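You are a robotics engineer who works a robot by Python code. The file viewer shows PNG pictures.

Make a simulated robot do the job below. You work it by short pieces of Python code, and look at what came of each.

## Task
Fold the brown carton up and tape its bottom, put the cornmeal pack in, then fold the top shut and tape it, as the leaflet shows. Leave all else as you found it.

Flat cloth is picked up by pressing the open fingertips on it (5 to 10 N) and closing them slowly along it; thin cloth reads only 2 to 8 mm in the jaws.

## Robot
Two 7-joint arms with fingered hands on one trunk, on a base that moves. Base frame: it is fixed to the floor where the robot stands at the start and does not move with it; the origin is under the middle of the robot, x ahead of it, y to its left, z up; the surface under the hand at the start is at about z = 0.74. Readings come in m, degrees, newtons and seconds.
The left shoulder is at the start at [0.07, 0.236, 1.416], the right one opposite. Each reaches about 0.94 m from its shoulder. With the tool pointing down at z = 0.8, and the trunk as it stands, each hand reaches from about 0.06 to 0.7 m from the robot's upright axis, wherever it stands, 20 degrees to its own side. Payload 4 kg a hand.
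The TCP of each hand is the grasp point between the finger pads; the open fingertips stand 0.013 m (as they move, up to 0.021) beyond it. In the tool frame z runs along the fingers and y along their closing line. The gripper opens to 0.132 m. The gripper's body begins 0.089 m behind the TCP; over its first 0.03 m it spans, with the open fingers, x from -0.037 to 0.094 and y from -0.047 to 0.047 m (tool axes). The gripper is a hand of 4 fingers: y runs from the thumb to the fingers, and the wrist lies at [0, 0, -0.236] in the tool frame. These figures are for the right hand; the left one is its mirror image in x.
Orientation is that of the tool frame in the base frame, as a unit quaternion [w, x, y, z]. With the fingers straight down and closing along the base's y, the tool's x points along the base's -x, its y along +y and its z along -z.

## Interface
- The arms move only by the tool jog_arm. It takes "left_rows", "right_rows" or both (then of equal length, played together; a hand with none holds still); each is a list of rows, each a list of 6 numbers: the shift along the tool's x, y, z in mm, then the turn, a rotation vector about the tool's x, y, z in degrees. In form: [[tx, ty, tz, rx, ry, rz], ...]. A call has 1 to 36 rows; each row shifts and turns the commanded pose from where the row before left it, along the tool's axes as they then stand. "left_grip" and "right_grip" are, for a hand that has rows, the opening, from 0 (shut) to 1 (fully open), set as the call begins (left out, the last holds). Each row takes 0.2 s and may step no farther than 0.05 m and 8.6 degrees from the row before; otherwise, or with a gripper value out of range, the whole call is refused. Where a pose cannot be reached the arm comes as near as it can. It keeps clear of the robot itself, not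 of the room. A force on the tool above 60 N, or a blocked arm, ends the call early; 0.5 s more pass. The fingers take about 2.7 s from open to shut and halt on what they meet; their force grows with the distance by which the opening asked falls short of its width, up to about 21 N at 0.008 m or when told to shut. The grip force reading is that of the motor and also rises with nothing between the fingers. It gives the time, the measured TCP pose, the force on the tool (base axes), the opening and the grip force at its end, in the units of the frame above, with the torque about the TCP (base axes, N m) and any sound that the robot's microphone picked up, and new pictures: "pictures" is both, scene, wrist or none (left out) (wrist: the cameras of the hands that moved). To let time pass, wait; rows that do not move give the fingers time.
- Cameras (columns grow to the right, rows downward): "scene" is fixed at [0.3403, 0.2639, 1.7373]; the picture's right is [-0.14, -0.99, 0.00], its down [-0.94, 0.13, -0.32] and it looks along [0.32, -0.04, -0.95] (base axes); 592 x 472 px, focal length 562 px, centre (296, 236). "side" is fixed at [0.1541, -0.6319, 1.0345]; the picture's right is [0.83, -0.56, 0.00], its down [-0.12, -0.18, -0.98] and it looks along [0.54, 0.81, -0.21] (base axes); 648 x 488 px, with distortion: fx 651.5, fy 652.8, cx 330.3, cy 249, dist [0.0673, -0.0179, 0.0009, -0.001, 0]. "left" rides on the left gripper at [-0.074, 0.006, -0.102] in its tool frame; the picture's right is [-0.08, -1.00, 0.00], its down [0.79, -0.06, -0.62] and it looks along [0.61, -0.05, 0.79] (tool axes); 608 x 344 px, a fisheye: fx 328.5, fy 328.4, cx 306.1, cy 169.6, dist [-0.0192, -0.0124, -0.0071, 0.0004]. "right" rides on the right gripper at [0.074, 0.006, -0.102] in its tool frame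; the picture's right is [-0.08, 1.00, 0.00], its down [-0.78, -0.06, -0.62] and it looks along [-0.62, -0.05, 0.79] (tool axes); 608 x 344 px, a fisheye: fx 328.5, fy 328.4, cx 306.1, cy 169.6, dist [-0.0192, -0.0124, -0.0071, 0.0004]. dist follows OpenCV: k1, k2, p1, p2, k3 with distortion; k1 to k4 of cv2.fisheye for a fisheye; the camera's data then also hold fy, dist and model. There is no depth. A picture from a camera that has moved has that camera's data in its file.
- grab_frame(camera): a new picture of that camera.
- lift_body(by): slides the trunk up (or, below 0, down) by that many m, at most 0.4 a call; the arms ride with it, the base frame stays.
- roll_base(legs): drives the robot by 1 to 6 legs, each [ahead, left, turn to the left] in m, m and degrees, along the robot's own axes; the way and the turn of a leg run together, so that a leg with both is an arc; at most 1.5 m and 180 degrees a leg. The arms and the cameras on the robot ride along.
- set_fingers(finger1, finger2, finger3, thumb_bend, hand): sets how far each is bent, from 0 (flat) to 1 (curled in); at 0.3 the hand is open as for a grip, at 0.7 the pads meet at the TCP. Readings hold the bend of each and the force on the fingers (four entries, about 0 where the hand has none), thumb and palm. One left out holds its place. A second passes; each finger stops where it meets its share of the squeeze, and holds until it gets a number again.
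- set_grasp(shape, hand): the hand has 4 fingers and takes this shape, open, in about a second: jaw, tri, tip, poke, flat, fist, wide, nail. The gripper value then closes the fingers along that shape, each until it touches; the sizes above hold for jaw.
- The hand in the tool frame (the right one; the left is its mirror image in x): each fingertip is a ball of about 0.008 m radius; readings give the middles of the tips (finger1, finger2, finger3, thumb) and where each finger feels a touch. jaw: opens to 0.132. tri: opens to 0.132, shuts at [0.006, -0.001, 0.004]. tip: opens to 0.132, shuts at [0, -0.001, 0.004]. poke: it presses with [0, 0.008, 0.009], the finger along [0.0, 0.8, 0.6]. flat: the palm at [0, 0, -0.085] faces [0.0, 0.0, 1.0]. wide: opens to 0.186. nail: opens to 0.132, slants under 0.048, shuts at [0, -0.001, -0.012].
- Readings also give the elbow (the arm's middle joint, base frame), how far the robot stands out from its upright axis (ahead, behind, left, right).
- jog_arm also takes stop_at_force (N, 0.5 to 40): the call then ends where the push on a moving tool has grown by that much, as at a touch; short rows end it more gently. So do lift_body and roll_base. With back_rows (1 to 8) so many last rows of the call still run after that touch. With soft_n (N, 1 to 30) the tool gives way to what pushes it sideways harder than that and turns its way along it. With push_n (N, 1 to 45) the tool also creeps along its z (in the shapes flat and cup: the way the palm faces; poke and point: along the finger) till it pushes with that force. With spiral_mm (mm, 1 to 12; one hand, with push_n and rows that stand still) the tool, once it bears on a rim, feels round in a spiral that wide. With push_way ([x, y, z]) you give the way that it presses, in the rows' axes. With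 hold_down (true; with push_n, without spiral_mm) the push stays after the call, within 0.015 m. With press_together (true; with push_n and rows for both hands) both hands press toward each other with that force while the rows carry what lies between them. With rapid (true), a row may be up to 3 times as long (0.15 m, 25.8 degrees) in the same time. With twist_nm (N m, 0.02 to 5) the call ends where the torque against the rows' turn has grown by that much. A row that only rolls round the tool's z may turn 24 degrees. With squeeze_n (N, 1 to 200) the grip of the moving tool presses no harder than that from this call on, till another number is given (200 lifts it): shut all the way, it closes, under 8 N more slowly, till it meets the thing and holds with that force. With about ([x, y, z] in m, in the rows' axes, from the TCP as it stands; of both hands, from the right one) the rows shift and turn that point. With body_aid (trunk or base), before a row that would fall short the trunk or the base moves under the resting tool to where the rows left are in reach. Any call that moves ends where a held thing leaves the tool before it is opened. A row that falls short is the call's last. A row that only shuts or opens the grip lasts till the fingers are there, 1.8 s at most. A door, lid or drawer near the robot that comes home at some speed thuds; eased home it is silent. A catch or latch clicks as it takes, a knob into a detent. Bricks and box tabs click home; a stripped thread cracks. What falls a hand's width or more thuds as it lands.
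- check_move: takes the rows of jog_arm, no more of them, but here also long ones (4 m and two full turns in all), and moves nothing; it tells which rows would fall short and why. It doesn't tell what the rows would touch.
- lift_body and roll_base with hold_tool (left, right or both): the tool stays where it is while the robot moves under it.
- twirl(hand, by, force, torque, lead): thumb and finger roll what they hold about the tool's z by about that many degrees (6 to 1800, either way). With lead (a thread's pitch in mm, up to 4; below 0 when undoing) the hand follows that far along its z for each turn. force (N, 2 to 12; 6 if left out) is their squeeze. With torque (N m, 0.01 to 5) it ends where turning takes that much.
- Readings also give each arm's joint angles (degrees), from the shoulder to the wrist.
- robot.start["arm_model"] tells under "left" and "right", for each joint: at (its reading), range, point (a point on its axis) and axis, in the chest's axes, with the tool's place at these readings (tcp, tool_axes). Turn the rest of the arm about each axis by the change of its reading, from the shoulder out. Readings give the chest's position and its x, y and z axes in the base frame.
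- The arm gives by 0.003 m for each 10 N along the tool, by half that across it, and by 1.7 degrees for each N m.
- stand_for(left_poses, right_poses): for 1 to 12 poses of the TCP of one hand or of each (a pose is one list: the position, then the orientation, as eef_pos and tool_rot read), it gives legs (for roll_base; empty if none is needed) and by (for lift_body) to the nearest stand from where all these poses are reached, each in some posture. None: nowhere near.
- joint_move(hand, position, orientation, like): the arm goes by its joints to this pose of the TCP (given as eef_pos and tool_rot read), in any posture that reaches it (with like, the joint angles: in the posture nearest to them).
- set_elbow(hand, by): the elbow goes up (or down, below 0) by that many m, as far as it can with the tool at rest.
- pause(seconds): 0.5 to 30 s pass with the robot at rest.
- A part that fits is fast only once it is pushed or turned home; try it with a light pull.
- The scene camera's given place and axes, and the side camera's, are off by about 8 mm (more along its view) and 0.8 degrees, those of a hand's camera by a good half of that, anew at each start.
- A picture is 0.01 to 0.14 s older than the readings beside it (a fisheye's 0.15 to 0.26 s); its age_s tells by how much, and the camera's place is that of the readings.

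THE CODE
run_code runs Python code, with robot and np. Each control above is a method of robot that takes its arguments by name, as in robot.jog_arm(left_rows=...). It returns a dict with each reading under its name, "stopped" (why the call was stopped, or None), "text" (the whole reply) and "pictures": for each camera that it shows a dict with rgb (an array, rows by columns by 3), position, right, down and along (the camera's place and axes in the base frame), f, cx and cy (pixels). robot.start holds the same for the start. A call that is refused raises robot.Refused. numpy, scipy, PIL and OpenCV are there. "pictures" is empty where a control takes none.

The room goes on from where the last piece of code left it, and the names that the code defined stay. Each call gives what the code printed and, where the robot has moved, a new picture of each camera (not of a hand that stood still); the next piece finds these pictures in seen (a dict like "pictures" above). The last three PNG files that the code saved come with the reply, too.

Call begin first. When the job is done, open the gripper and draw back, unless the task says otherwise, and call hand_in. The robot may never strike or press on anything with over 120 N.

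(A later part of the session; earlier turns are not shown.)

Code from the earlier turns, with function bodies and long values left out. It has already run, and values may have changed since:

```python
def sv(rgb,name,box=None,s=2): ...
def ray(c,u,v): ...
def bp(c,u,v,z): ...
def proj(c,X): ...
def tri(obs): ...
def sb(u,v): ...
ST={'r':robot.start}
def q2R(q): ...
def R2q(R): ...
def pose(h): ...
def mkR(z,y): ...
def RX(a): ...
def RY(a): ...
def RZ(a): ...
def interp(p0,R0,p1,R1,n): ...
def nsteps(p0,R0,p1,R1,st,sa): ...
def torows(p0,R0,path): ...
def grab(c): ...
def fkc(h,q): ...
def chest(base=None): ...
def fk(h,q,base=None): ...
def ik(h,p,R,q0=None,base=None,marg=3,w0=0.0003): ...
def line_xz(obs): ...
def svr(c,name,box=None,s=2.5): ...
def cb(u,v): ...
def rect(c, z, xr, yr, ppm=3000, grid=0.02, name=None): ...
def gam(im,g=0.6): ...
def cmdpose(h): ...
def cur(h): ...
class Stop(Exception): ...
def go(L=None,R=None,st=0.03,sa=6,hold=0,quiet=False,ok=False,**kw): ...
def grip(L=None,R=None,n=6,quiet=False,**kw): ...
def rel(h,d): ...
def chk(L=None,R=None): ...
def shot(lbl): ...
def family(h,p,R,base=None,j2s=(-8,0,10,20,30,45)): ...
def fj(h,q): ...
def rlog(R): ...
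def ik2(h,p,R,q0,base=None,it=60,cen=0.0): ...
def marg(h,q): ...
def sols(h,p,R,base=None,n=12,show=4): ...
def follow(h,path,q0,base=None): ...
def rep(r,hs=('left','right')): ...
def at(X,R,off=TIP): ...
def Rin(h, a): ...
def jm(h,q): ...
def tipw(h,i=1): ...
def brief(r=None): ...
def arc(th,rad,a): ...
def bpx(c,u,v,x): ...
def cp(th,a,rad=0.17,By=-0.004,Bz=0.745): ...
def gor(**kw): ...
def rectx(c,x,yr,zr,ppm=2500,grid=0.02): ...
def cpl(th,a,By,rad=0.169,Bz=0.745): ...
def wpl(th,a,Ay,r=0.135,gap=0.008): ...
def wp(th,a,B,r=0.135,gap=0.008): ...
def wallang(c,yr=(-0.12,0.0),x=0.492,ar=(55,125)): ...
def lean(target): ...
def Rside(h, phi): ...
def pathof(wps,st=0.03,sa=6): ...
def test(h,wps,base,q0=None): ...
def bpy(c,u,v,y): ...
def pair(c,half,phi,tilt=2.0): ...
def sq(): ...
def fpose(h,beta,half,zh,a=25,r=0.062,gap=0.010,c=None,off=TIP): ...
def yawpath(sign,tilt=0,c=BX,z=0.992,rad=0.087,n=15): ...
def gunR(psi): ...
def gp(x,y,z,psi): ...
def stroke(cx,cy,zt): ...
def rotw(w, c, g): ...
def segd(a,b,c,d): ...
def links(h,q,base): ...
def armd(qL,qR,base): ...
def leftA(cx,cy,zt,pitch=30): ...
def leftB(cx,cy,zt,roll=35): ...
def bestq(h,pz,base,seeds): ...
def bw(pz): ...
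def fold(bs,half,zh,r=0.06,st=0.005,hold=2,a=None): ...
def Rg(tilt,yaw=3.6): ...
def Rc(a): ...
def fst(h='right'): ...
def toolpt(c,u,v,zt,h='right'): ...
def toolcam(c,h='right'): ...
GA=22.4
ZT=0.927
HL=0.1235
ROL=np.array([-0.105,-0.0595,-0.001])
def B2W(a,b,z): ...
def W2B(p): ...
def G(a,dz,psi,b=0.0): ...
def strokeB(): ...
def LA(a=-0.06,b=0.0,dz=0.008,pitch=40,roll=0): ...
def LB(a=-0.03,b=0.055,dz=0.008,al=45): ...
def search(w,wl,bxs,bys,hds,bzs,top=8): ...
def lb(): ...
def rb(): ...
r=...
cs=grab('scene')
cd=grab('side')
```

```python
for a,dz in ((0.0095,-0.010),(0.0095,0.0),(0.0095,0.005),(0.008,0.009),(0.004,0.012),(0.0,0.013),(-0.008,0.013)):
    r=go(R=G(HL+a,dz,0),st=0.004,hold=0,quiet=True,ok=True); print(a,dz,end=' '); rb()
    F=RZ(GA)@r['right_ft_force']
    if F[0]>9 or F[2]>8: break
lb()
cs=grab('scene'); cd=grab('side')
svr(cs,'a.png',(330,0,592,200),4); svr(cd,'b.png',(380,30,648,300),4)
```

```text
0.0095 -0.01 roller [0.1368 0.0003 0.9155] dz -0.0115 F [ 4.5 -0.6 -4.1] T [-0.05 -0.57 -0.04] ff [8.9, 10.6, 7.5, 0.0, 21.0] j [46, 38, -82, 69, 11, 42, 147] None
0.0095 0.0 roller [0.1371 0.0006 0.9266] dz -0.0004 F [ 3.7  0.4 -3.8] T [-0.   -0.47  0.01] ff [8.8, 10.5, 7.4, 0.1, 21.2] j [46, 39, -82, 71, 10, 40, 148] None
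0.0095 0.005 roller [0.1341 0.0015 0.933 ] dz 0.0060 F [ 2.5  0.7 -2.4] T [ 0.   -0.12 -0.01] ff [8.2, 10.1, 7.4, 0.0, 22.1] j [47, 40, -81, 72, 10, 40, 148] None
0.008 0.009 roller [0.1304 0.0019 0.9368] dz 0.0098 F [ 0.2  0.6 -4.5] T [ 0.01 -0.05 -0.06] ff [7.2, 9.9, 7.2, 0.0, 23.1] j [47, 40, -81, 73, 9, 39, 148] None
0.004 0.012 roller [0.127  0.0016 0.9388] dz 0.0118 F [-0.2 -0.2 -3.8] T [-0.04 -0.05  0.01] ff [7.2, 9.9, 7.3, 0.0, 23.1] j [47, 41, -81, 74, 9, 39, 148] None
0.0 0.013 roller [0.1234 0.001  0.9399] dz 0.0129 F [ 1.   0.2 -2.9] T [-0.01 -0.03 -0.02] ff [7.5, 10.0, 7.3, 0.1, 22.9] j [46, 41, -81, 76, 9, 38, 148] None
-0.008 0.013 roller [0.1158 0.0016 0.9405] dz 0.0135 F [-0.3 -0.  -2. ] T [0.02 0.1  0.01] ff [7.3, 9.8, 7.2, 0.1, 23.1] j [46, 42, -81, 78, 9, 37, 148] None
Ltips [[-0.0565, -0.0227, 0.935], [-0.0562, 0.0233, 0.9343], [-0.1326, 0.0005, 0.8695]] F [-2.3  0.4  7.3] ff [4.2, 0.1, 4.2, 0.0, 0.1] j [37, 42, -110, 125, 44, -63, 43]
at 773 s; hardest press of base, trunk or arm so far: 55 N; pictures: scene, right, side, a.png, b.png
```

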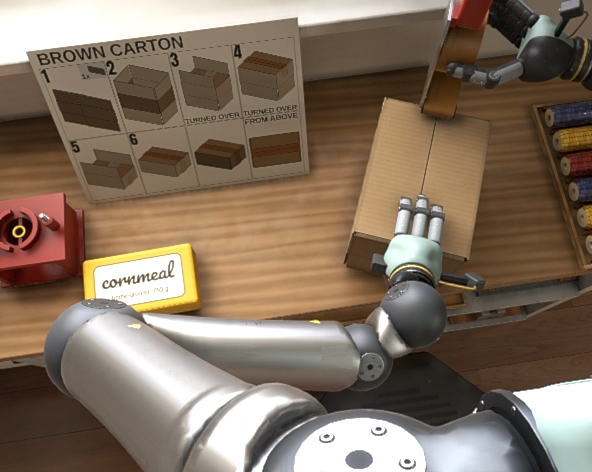

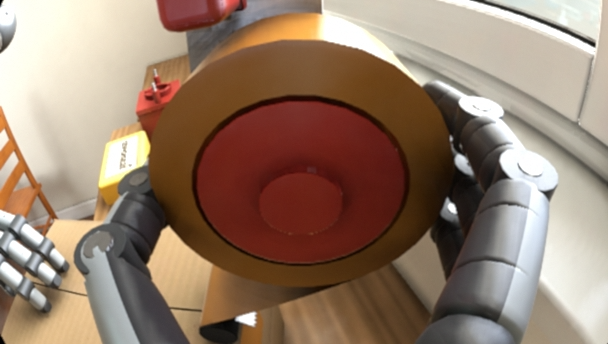

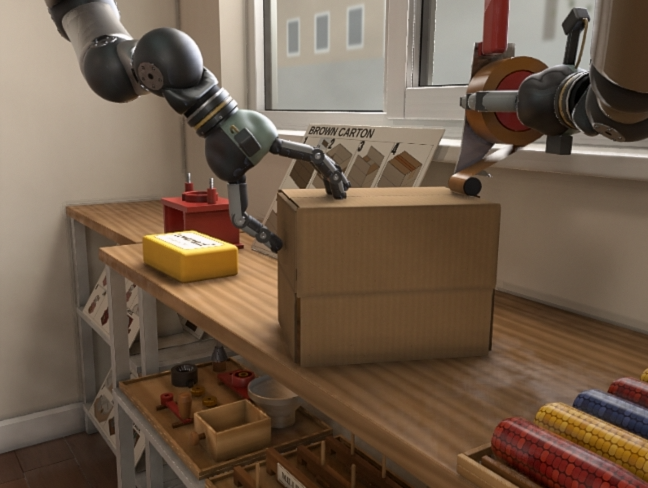

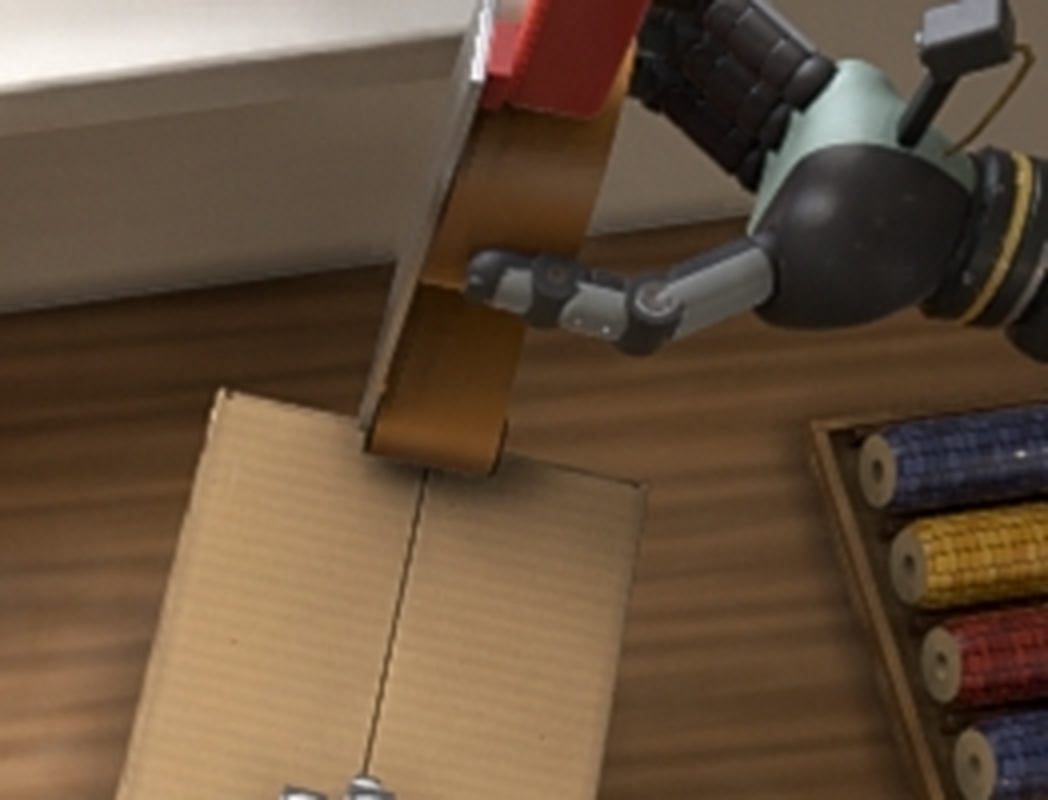

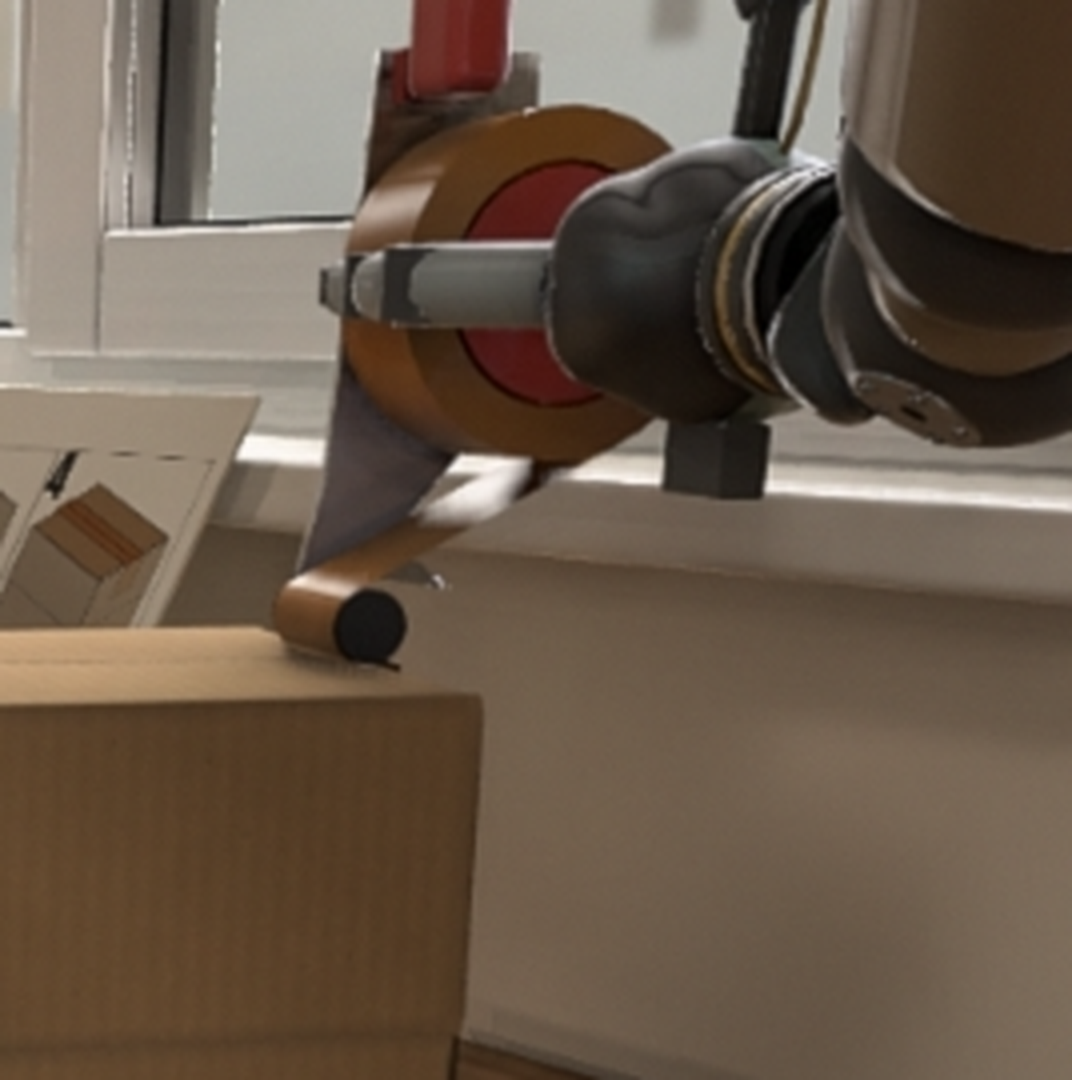

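```python
for dz in (0.011,0.009):
    r=go(R=G(HL-0.008,dz,0),st=0.002,hold=4,quiet=True,ok=True); rb(); lb()
cs=grab('scene'); cd=grab('side'); cr=grab('right'); cl=grab('left')
svr(cd,'a.png',(430,160,510,220),12); svr(cr,'b.png',(150,270,330,344),6); svr(cl,'c.png',(0,0,200,150),5)
```

```text
roller [0.1157 0.0006 0.9393] dz 0.0123 F [ 1.  -0.9  2.1] T [0.03 0.32 0.  ] ff [7.6, 10.0, 7.3, 0.0, 22.9] j [46, 42, -81, 77, 9, 37, 148] None
Ltips [[-0.0566, -0.0228, 0.9348], [-0.0565, 0.0232, 0.9344], [-0.1327, 0.0007, 0.8693]] F [-2.  -0.5  7.7] ff [4.4, 0.1, 3.8, 0.0, 0.0] j [37, 42, -110, 125, 45, -64, 43]
roller [0.1133 0.0016 0.9395] dz 0.0125 F [ 1.4 -0.4  6.8] T [-0.    0.45  0.04] ff [8.0, 10.1, 7.0, 0.1, 22.7] j [46, 42, -81, 77, 9, 38, 148] None
Ltips [[-0.0565, -0.0229, 0.9348], [-0.0564, 0.0231, 0.9344], [-0.1327, 0.0006, 0.8693]] F [-1.6  0.5  7.9] ff [4.1, 0.0, 3.7, 0.0, 0.0] j [37, 42, -110, 125, 45, -64, 43]
at 776 s; hardest press of base, trunk or arm so far: 55 N; pictures: scene, right, side, a.png, b.png, c.png
```

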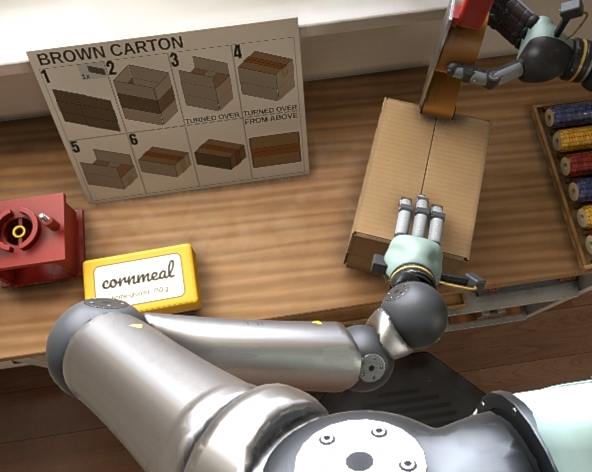

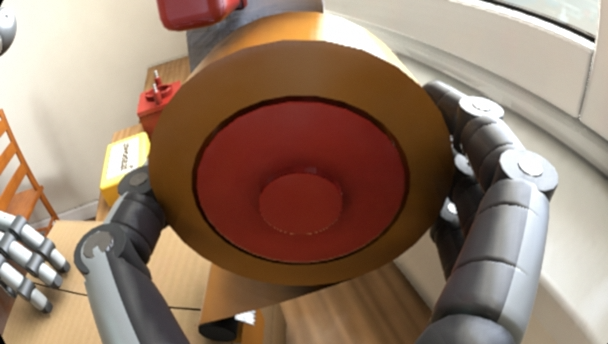

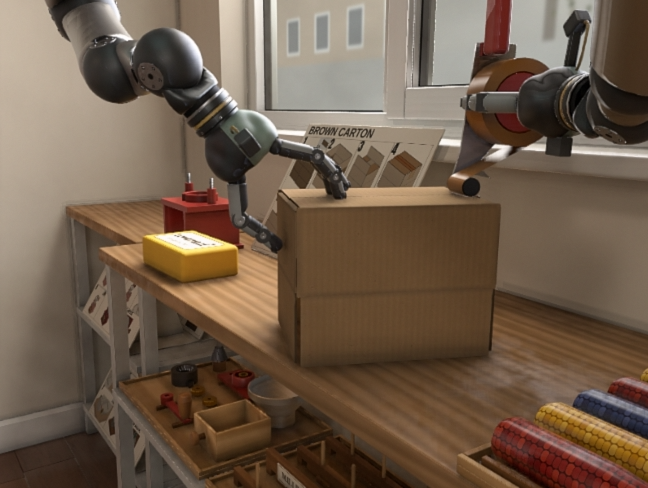

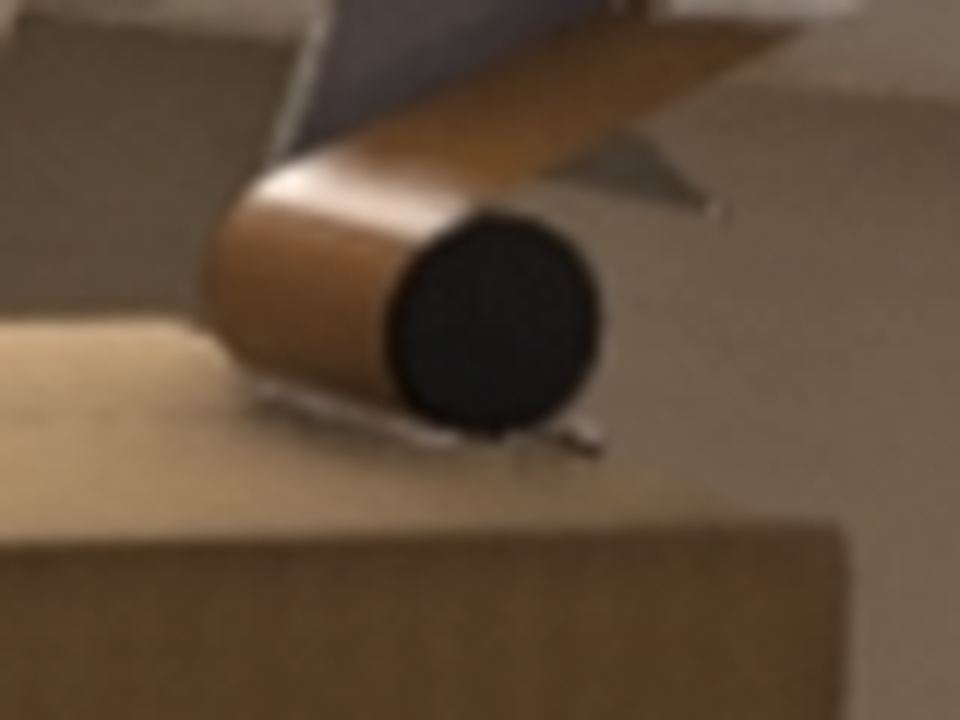

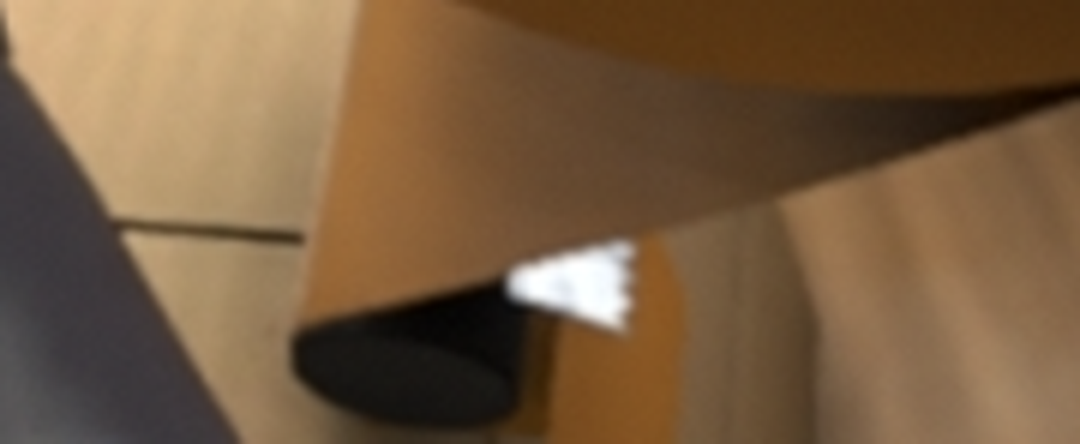

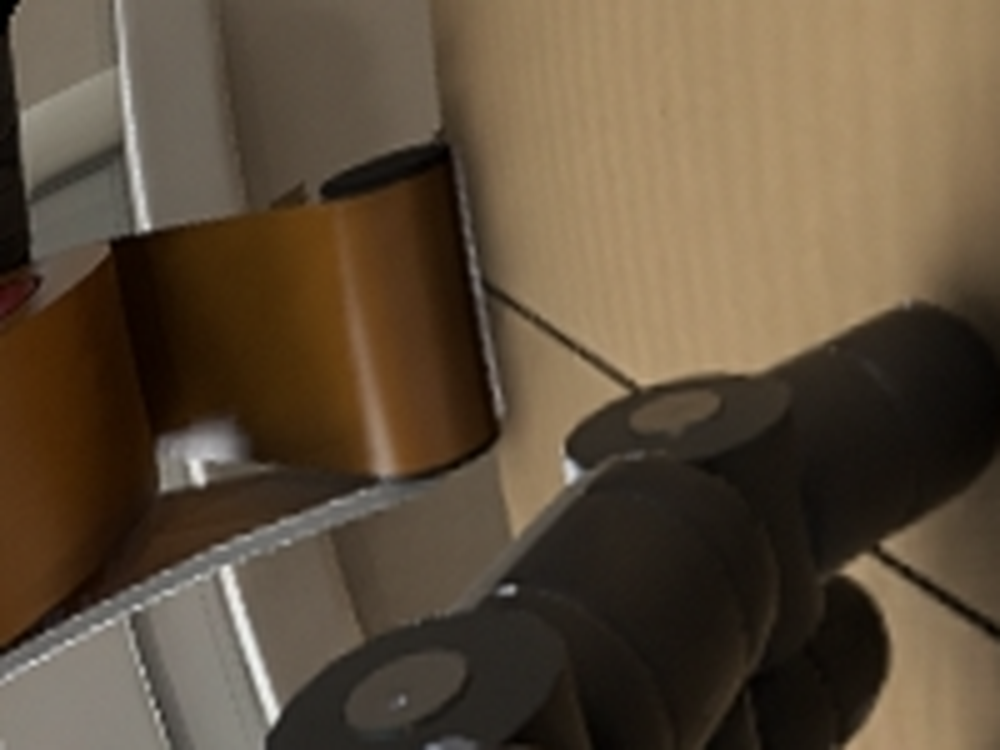

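```python
for a in (0.10,0.075,0.05,0.025,0.0,-0.012):
    r=go(R=G(a,0.0098,0),st=0.006,hold=0,quiet=True,ok=True); print(a,end=' '); rb()
    if r['stopped']: break
lb()
cs=grab('scene'); cd=grab('side')
svr(cs,'a.png',(320,60,560,300),4); svr(cd,'b.png',(230,30,560,300),3.5)
```

```text
0.1 roller [0.0985 0.0038 0.9403] dz 0.0133 F [0.7 0.3 3.2] T [ 0.06  0.32 -0.02] ff [7.9, 10.1, 7.2, 0.0, 22.9] j [46, 43, -83, 80, 12, 35, 148] None
0.075 roller [0.0724 0.0019 0.9397] dz 0.0127 F [0.9 0.1 5.5] T [0.03 0.47 0.  ] ff [8.0, 10.0, 7.2, 0.0, 22.7] j [44, 44, -83, 85, 12, 32, 147] None
0.05 roller [0.0488 0.0023 0.9397] dz 0.0127 F [ 0.2 -0.6  4.7] T [0.04 0.36 0.03] ff [7.9, 10.0, 7.4, 0.1, 23.0] j [42, 46, -84, 90, 13, 30, 145] None
0.025 roller [0.0242 0.0035 0.9396] dz 0.0126 F [ 0.7 -0.   5. ] T [ 0.04  0.34 -0.01] ff [8.0, 10.0, 7.2, 0.0, 22.8] j [41, 47, -84, 94, 14, 27, 143] None
0.0 roller [-0.      0.0014  0.9401] dz 0.0131 F [ 0.7 -0.4  4.1] T [-0.    0.32  0.  ] ff [7.8, 9.9, 7.3, 0.1, 22.8] j [40, 48, -86, 98, 16, 24, 142] None
-0.012 roller [-0.0127  0.0017  0.9394] dz 0.0124 F [1.7 0.1 4.4] T [0.03 0.37 0.01] ff [8.0, 10.1, 7.2, 0.0, 22.8] j [39, 48, -87, 100, 16, 23, 140] None
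Ltips [[-0.0565, -0.0229, 0.9348], [-0.0564, 0.0231, 0.9344], [-0.1327, 0.0006, 0.8693]] F [-1.8  1.   7.6] ff [3.8, 0.0, 3.4, 0.1, 0.1] j [37, 42, -110, 125, 44, -64, 43]
at 783 s; hardest press of base, trunk or arm so far: 55 N; pictures: scene, right, side, a.png, b.png
```

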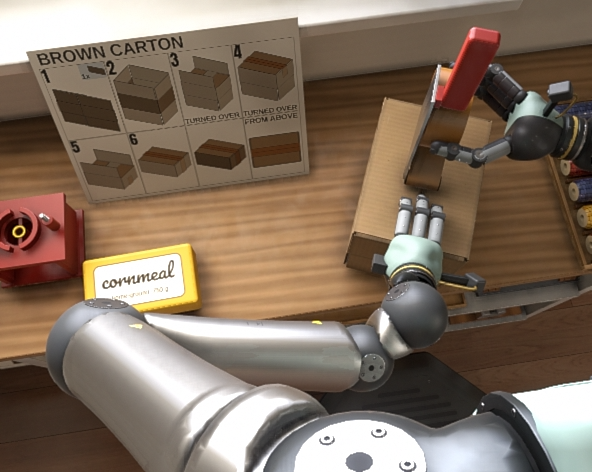

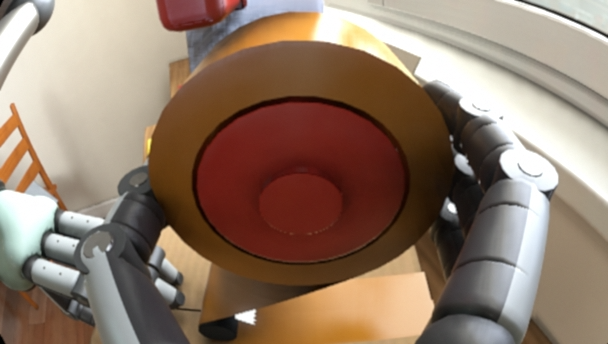

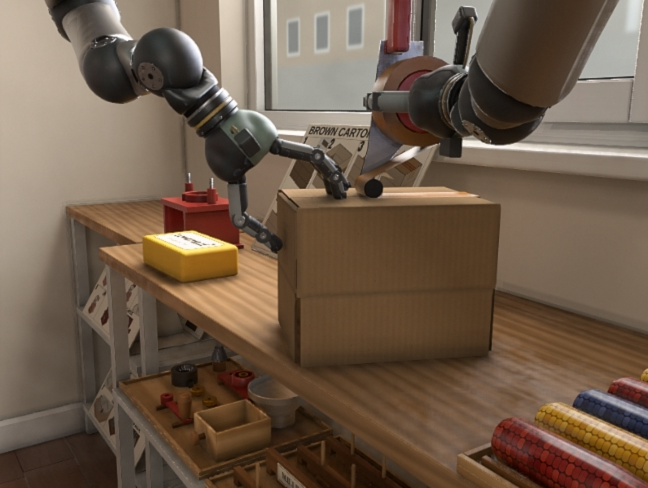

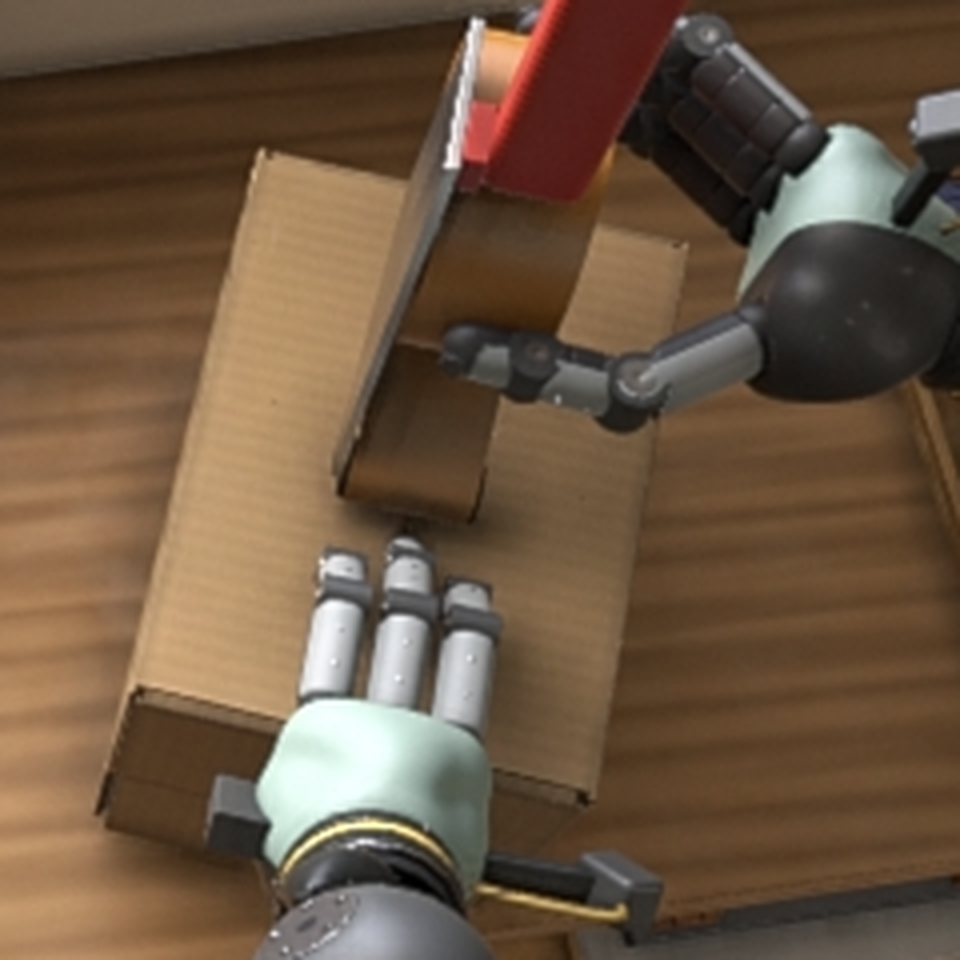

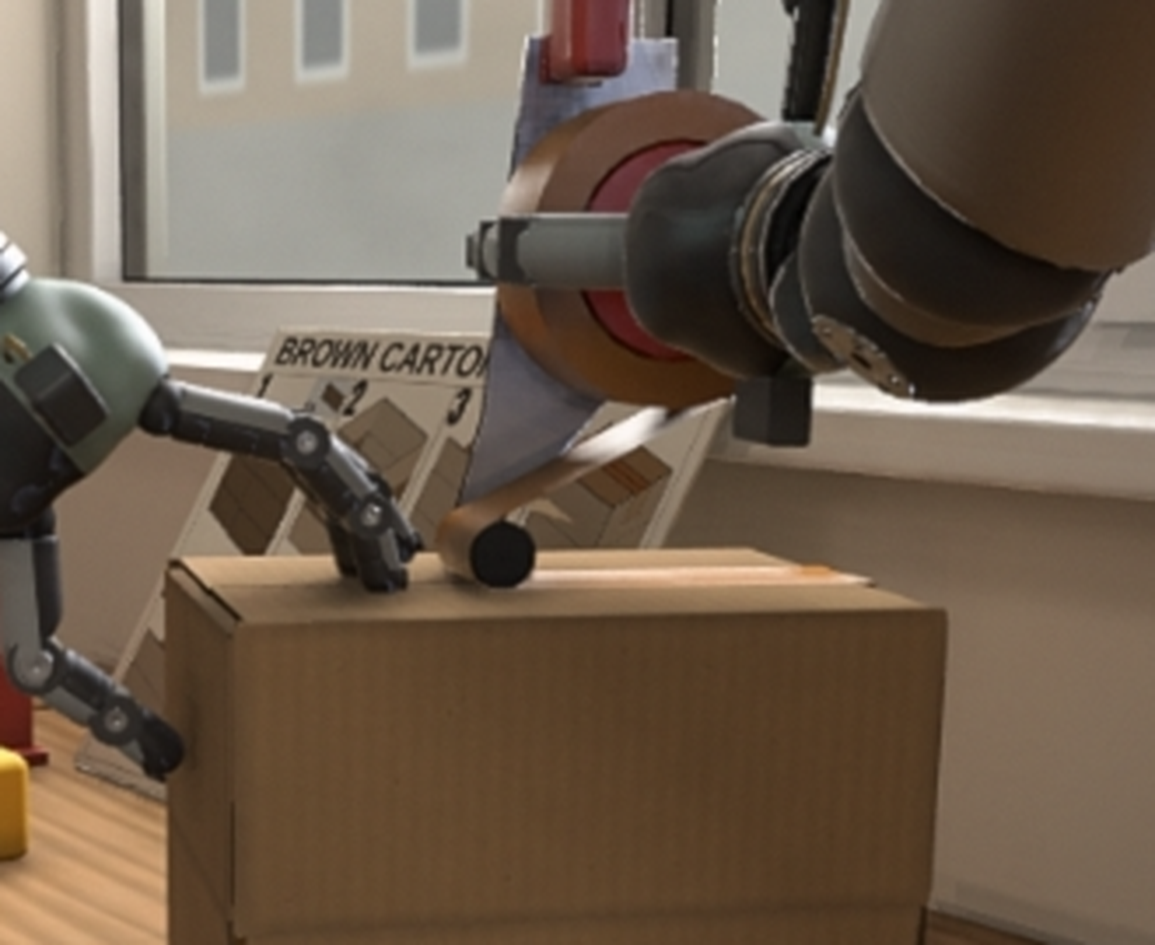

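```python
wl=[cur('left'),LA(-0.075,0,0.02),LA(-0.09,0.02,0.09),LB(-0.05,0.11,0.09),LB(-0.01,0.064,0.04),LB(-0.01,0.064,0.005)]
Q=test('left',wl,None); print(Q[::4].round(0)); 
p,R=wl[-1]; print('cam',W2B(p+R@np.array([-0.074,0.006,-0.102])),'wrist',p+R@np.array([0,0,-0.236]))
wr=[cur('right'),G(-0.06,0.012,-20),G(-HL,0.012,-42),G(-HL-0.012,-0.05,-55),G(-HL-0.04,-0.07,-10)]
Q=test('right',wr,None); print(Q[::3].round(0))
chk(L=wl[1:]); chk(R=wr[1:])
```

```text
left err 0.0024 min [  25.   35. -106.   67.  -65.  -69.    4.] max [ 69.  69. -73. 141.  71.  34.  71.] marg 0
[[  34.   43. -105.  124.   39.  -63.   44.]
 [  25.   44.  -98.  141.   71.  -69.    4.]
 [  38.   67.  -81.  137.  -20.  -40.   71.]
 [  44.   68.  -75.  125.  -34.  -10.   59.]
 [  53.   62.  -74.  106.  -50.   14.   38.]
 [  69.   49.  -89.   82.  -65.   33.   11.]
 [  67.   37.  -95.   70.  -57.   33.   12.]]
cam [-0.084   0.1687  0.9787] wrist [0.7637 0.2683 1.0692]
right err 0.0000 min [  7.  41. -87.  99.   7.   7.  55.] max [ 37.  50. -70. 122.  20.  23. 139.] marg 19
[[ 37.  48. -84.  99.  13.  23. 139.]
 [ 31.  50. -82. 109.  13.  16. 117.]
 [ 24.  50. -84. 118.  16.  10.  92.]
 [ 17.  46. -86. 118.  19.  10.  67.]
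 [ 11.  42. -85. 110.  18.  16.  61.]
 [ 10.  42. -79. 108.  14.  18.  79.]
 [  8.  41. -72. 105.   9.  20.  97.]]
every row is in reach
every row is in reach
at 783 s; hardest press of base, trunk or arm so far: 55 N; pictures: scene, side
```

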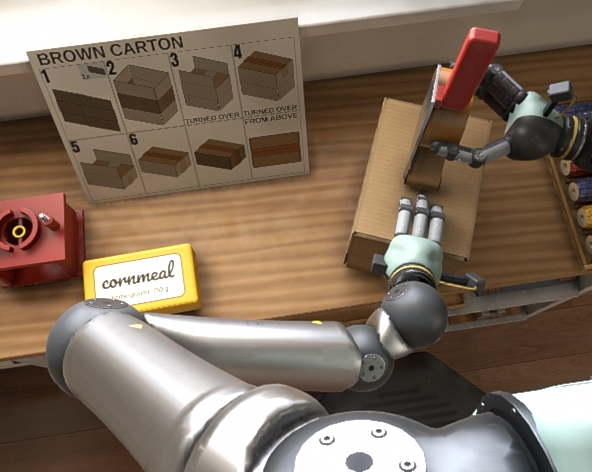

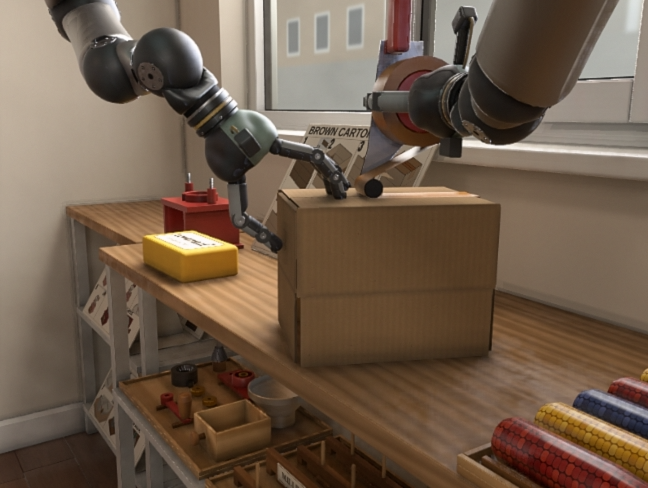

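```python
wl=[cur('left'),LA(-0.068,0,0.024),LA(-0.068,0.06,0.035),LA(-0.06,0.13,0.04),LB(-0.04,0.12,0.045),LB(-0.01,0.066,0.03),LB(-0.01,0.066,0.012)]
Q=test('left',wl,None); print(Q[::3].round(0))
gor(L=wl[1],st=0.006,hold=1); lb(); rb()
gor(L=wl[2:],st=0.015,sa=5,hold=1); lb(); rb()
cs=grab('scene'); cd=grab('side')
svr(cs,'a.png',(280,60,560,300),4); svr(cd,'b.png',(230,30,560,300),3.5)
```

```text
left err 0.0000 min [  28.   36. -105.   68.  -64.  -66.    5.] max [ 67.  70. -72. 132.  45.  35.  70.] marg 9
[[  34.   43. -105.  124.   39.  -63.   44.]
 [  29.   52.  -93.  131.   26.  -62.   48.]
 [  28.   63.  -82.  131.    2.  -53.   67.]
 [  31.   69.  -77.  127.  -11.  -36.   68.]
 [  34.   69.  -74.  120.  -22.  -17.   61.]
 [  39.   66.  -72.  110.  -34.   -0.   50.]
 [  47.   60.  -73.   98.  -47.   14.   35.]
 [  58.   51.  -81.   83.  -59.   26.   17.]
 [  67.   42.  -93.   72.  -62.   34.    7.]
 [  66.   36.  -95.   68.  -57.   33.   10.]]
(held-thing stop)
Ltips [[-0.0684, -0.0228, 0.9524], [-0.0684, 0.0233, 0.9522], [-0.1437, 0.0002, 0.8901]] F [-0.3 -0.6  0.3] ff [0.0, 0.0, 0.0, 0.0, 0.0] j [38, 42, -112, 129, 52, -67, 36]
roller [-0.0135  0.0017  0.9401] dz 0.0131 F [-0.3 -0.1 -1. ] T [ 0.03  0.16 -0.02] ff [6.9, 10.4, 7.1, 0.0, 23.2] j [39, 48, -86, 100, 16, 23, 141] None
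Ltips [[-0.0316, 0.0637, 0.9392], [0.0145, 0.0637, 0.9391], [-0.0083, 0.1332, 0.8705]] F [0.2 0.7 0.1] ff [0.0, 0.0, 0.1, 0.0, 0.1] j [71, 37, -105, 73, -48, 36, 17]
roller [-0.0136  0.002   0.9402] dz 0.0132 F [ 0.2 -0.3 -0.2] T [0.02 0.17 0.03] ff [7.0, 10.5, 7.0, 0.1, 23.1] j [39, 49, -86, 100, 16, 23, 141] None
at 793 s; hardest press of base, trunk or arm so far: 55 N; pictures: scene, right, left, side, a.png, b.png
```

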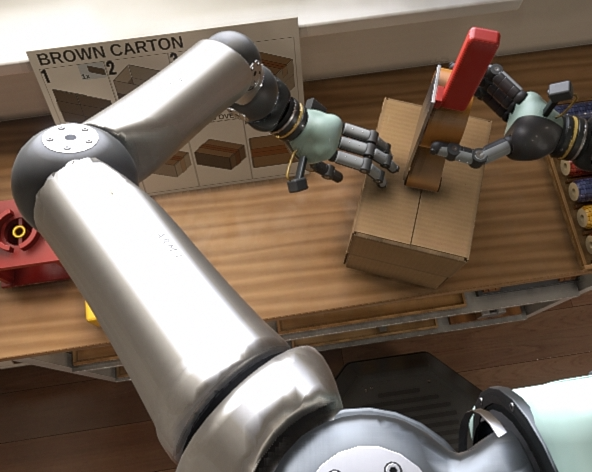

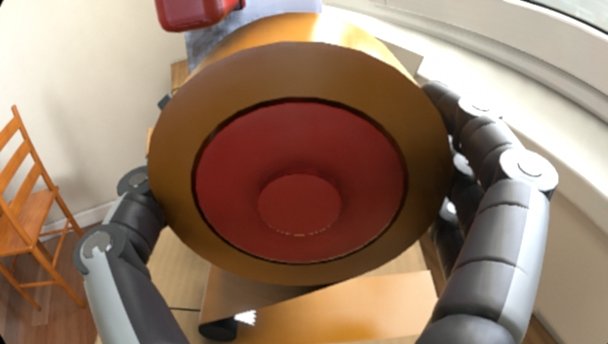

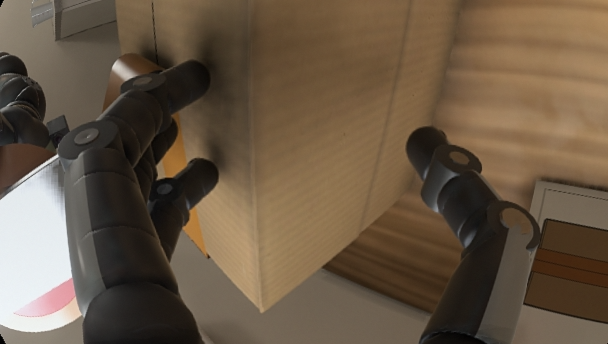

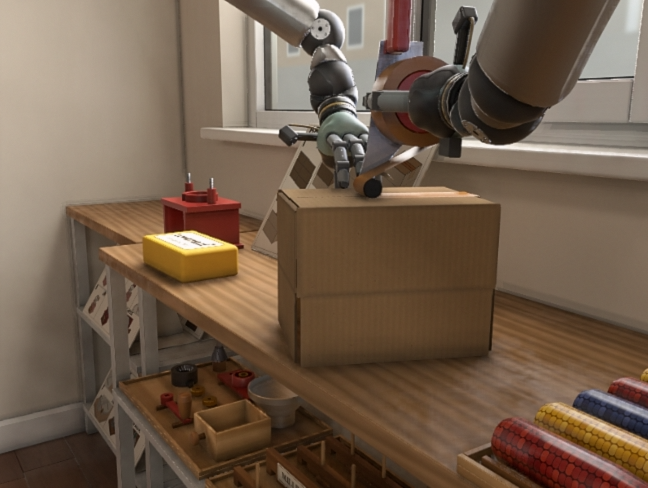

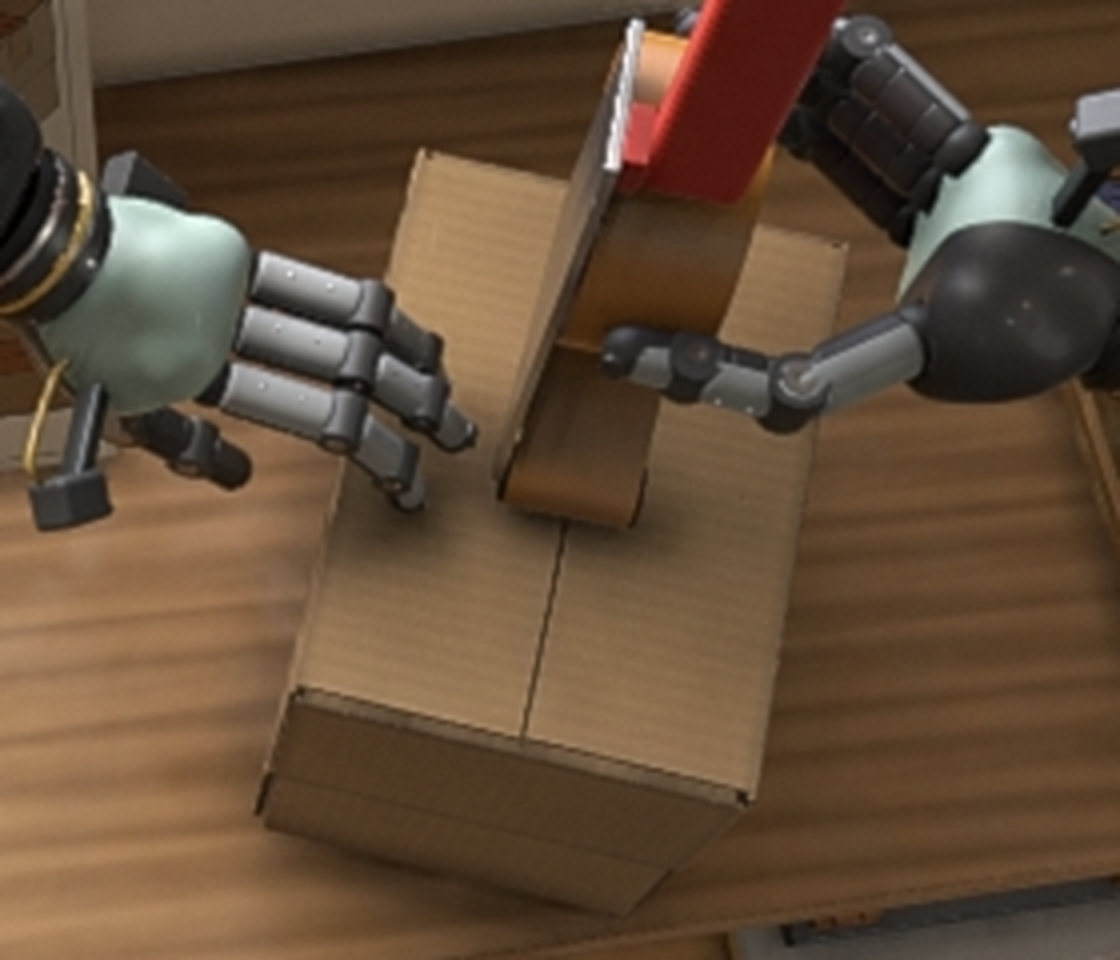

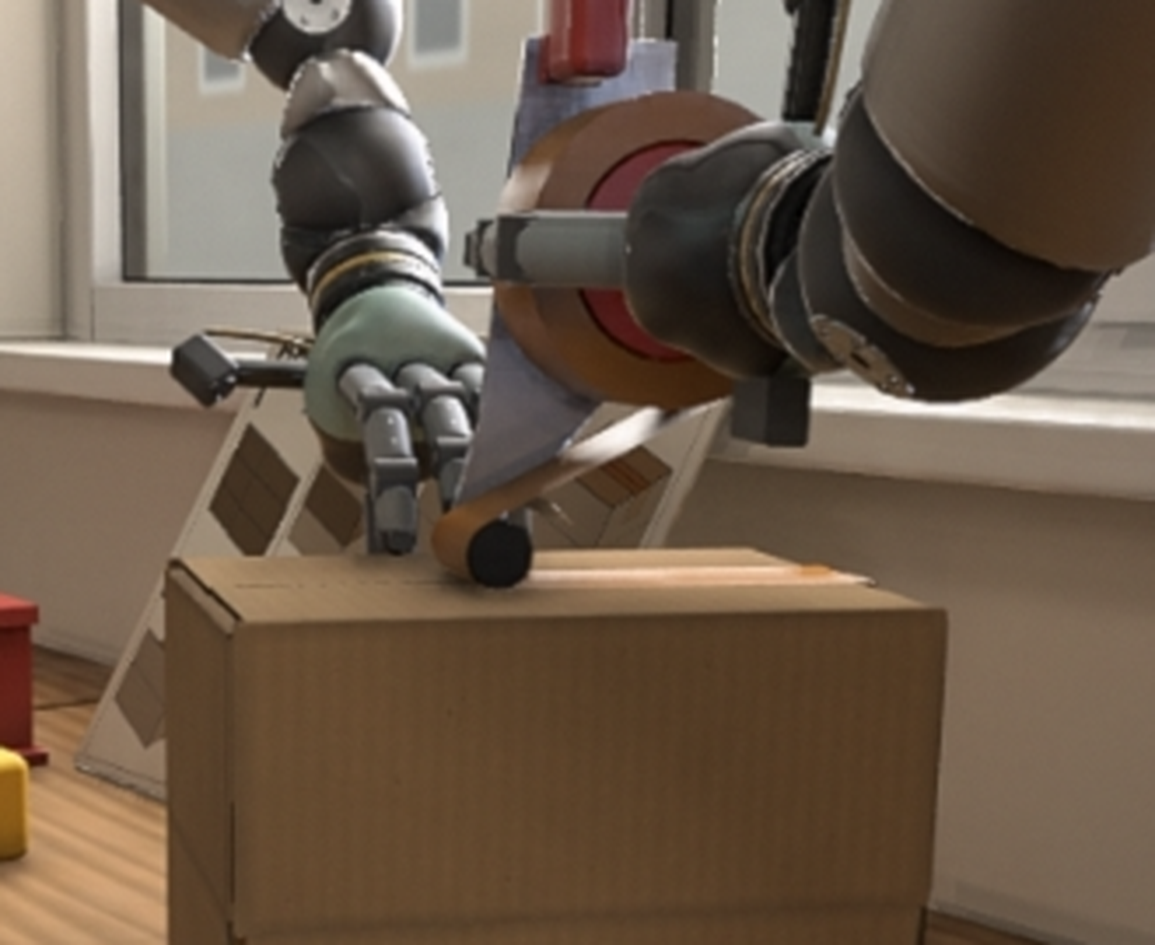

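```python
gor(L=LB(-0.01,0.066,0.000),st=0.003,hold=2); lb(); rb()
ROL=np.array([-0.106,-0.0635,-0.001])
def Fr(): return RZ(GA)@ST['r']['right_ft_force']+np.array([0,0,4.1])
dz=0.008
for a,psi in ((-0.018,0),(-0.03,-4),(-0.045,-10),(-0.06,-17),(-0.075,-24),(-0.09,-31),(-0.103,-37),(-0.113,-42)):
    r=go(R=G(a,dz,psi),st=0.006,sa=2.5,hold=0,quiet=True,ok=True); print(a,psi,round(dz,4),end=' '); rb()
    if r['stopped']: break
    dz+=np.clip((Fr()[2]-8)/4000,-0.001,0.001)
lb()
cs=grab('scene'); cd=grab('side')
svr(cs,'a.png',(280,100,560,340),4); svr(cd,'b.png',(180,30,510,300),3.5)
```

```text
Ltips [[-0.0318, 0.064, 0.9349], [0.014, 0.0645, 0.9356], [-0.0082, 0.1352, 0.8632]] F [-0.4  2.1  8.6] ff [4.2, 0.1, 3.8, 0.1, 0.1] j [70, 36, -106, 71, -47, 38, 16]
roller [-0.0136  0.0019  0.9402] dz 0.0132 F [ 0.2 -0.   0.2] T [0.   0.15 0.01] ff [7.0, 10.5, 7.1, 0.0, 22.9] j [39, 49, -86, 100, 16, 23, 141] None
-0.018 0 0.008 roller [-0.0191  0.      0.9385] dz 0.0115 F [ 0.1 -0.4  2.7] T [0.04 0.34 0.  ] ff [7.4, 10.6, 6.9, 0.0, 22.7] j [39, 49, -87, 100, 16, 23, 140] None
-0.03 -4 0.0077 roller [-0.0309  0.0006  0.939 ] dz 0.0120 F [ 0.4 -0.1  4.1] T [-0.01  0.26  0.02] ff [7.5, 10.6, 7.0, 0.1, 22.7] j [39, 50, -88, 104, 17, 20, 134] None
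-0.045 -10 0.0078 roller [-0.0454  0.0008  0.9395] dz 0.0125 F [ 1.2 -0.   2.8] T [ 0.11  0.15 -0.04] ff [7.9, 10.3, 6.9, 0.0, 22.6] j [38, 50, -89, 108, 18, 18, 126] None
-0.06 -17 0.0075 roller [-0.0594  0.0014  0.9378] dz 0.0108 F [ 1.1 -0.5  5.7] T [0.11 0.08 0.  ] ff [8.4, 10.5, 6.7, 0.0, 21.6] j [36, 51, -91, 112, 20, 14, 116] None
-0.075 -24 0.0079 roller [-0.0743  0.0005  0.9379] dz 0.0109 F [ 0.6 -0.5  3.6] T [ 0.14  0.03 -0.01] ff [8.1, 10.3, 6.8, 0.0, 21.9] j [36, 51, -94, 116, 22, 12, 105] None
-0.09 -31 0.0078 roller [-0.0882  0.0019  0.9368] dz 0.0098 F [ 0.5 -0.7  2.1] T [ 0.09 -0.11 -0.04] ff [8.4, 10.0, 6.8, 0.1, 22.0] j [35, 50, -97, 118, 25, 10, 95] None
-0.103 -37 0.0074 roller [-0.1028  0.0011  0.937 ] dz 0.0100 F [ 1.2 -0.4  1.8] T [ 0.1  -0.28 -0.01] ff [8.4, 10.2, 6.8, 0.0, 21.8] j [33, 49, -99, 120, 26, 8, 85] None
-0.113 -42 0.0069 roller [-0.1115 -0.0005  0.938 ] dz 0.0110 F [ 0.7 -0.5  2.8] T [ 0.09 -0.34  0.01] ff [8.6, 10.3, 6.7, 0.0, 21.8] j [31, 48, -100, 122, 28, 7, 77] None
Ltips [[-0.0319, 0.0636, 0.935], [0.0139, 0.0641, 0.9357], [-0.0084, 0.1348, 0.8633]] F [-0.4  1.5  7.6] ff [4.0, 0.0, 3.9, 0.1, 0.0] j [70, 36, -106, 71, -47, 38, 16]
at 804 s; hardest press of base, trunk or arm so far: 55 N; pictures: scene, right, left, side, a.png, b.png
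```

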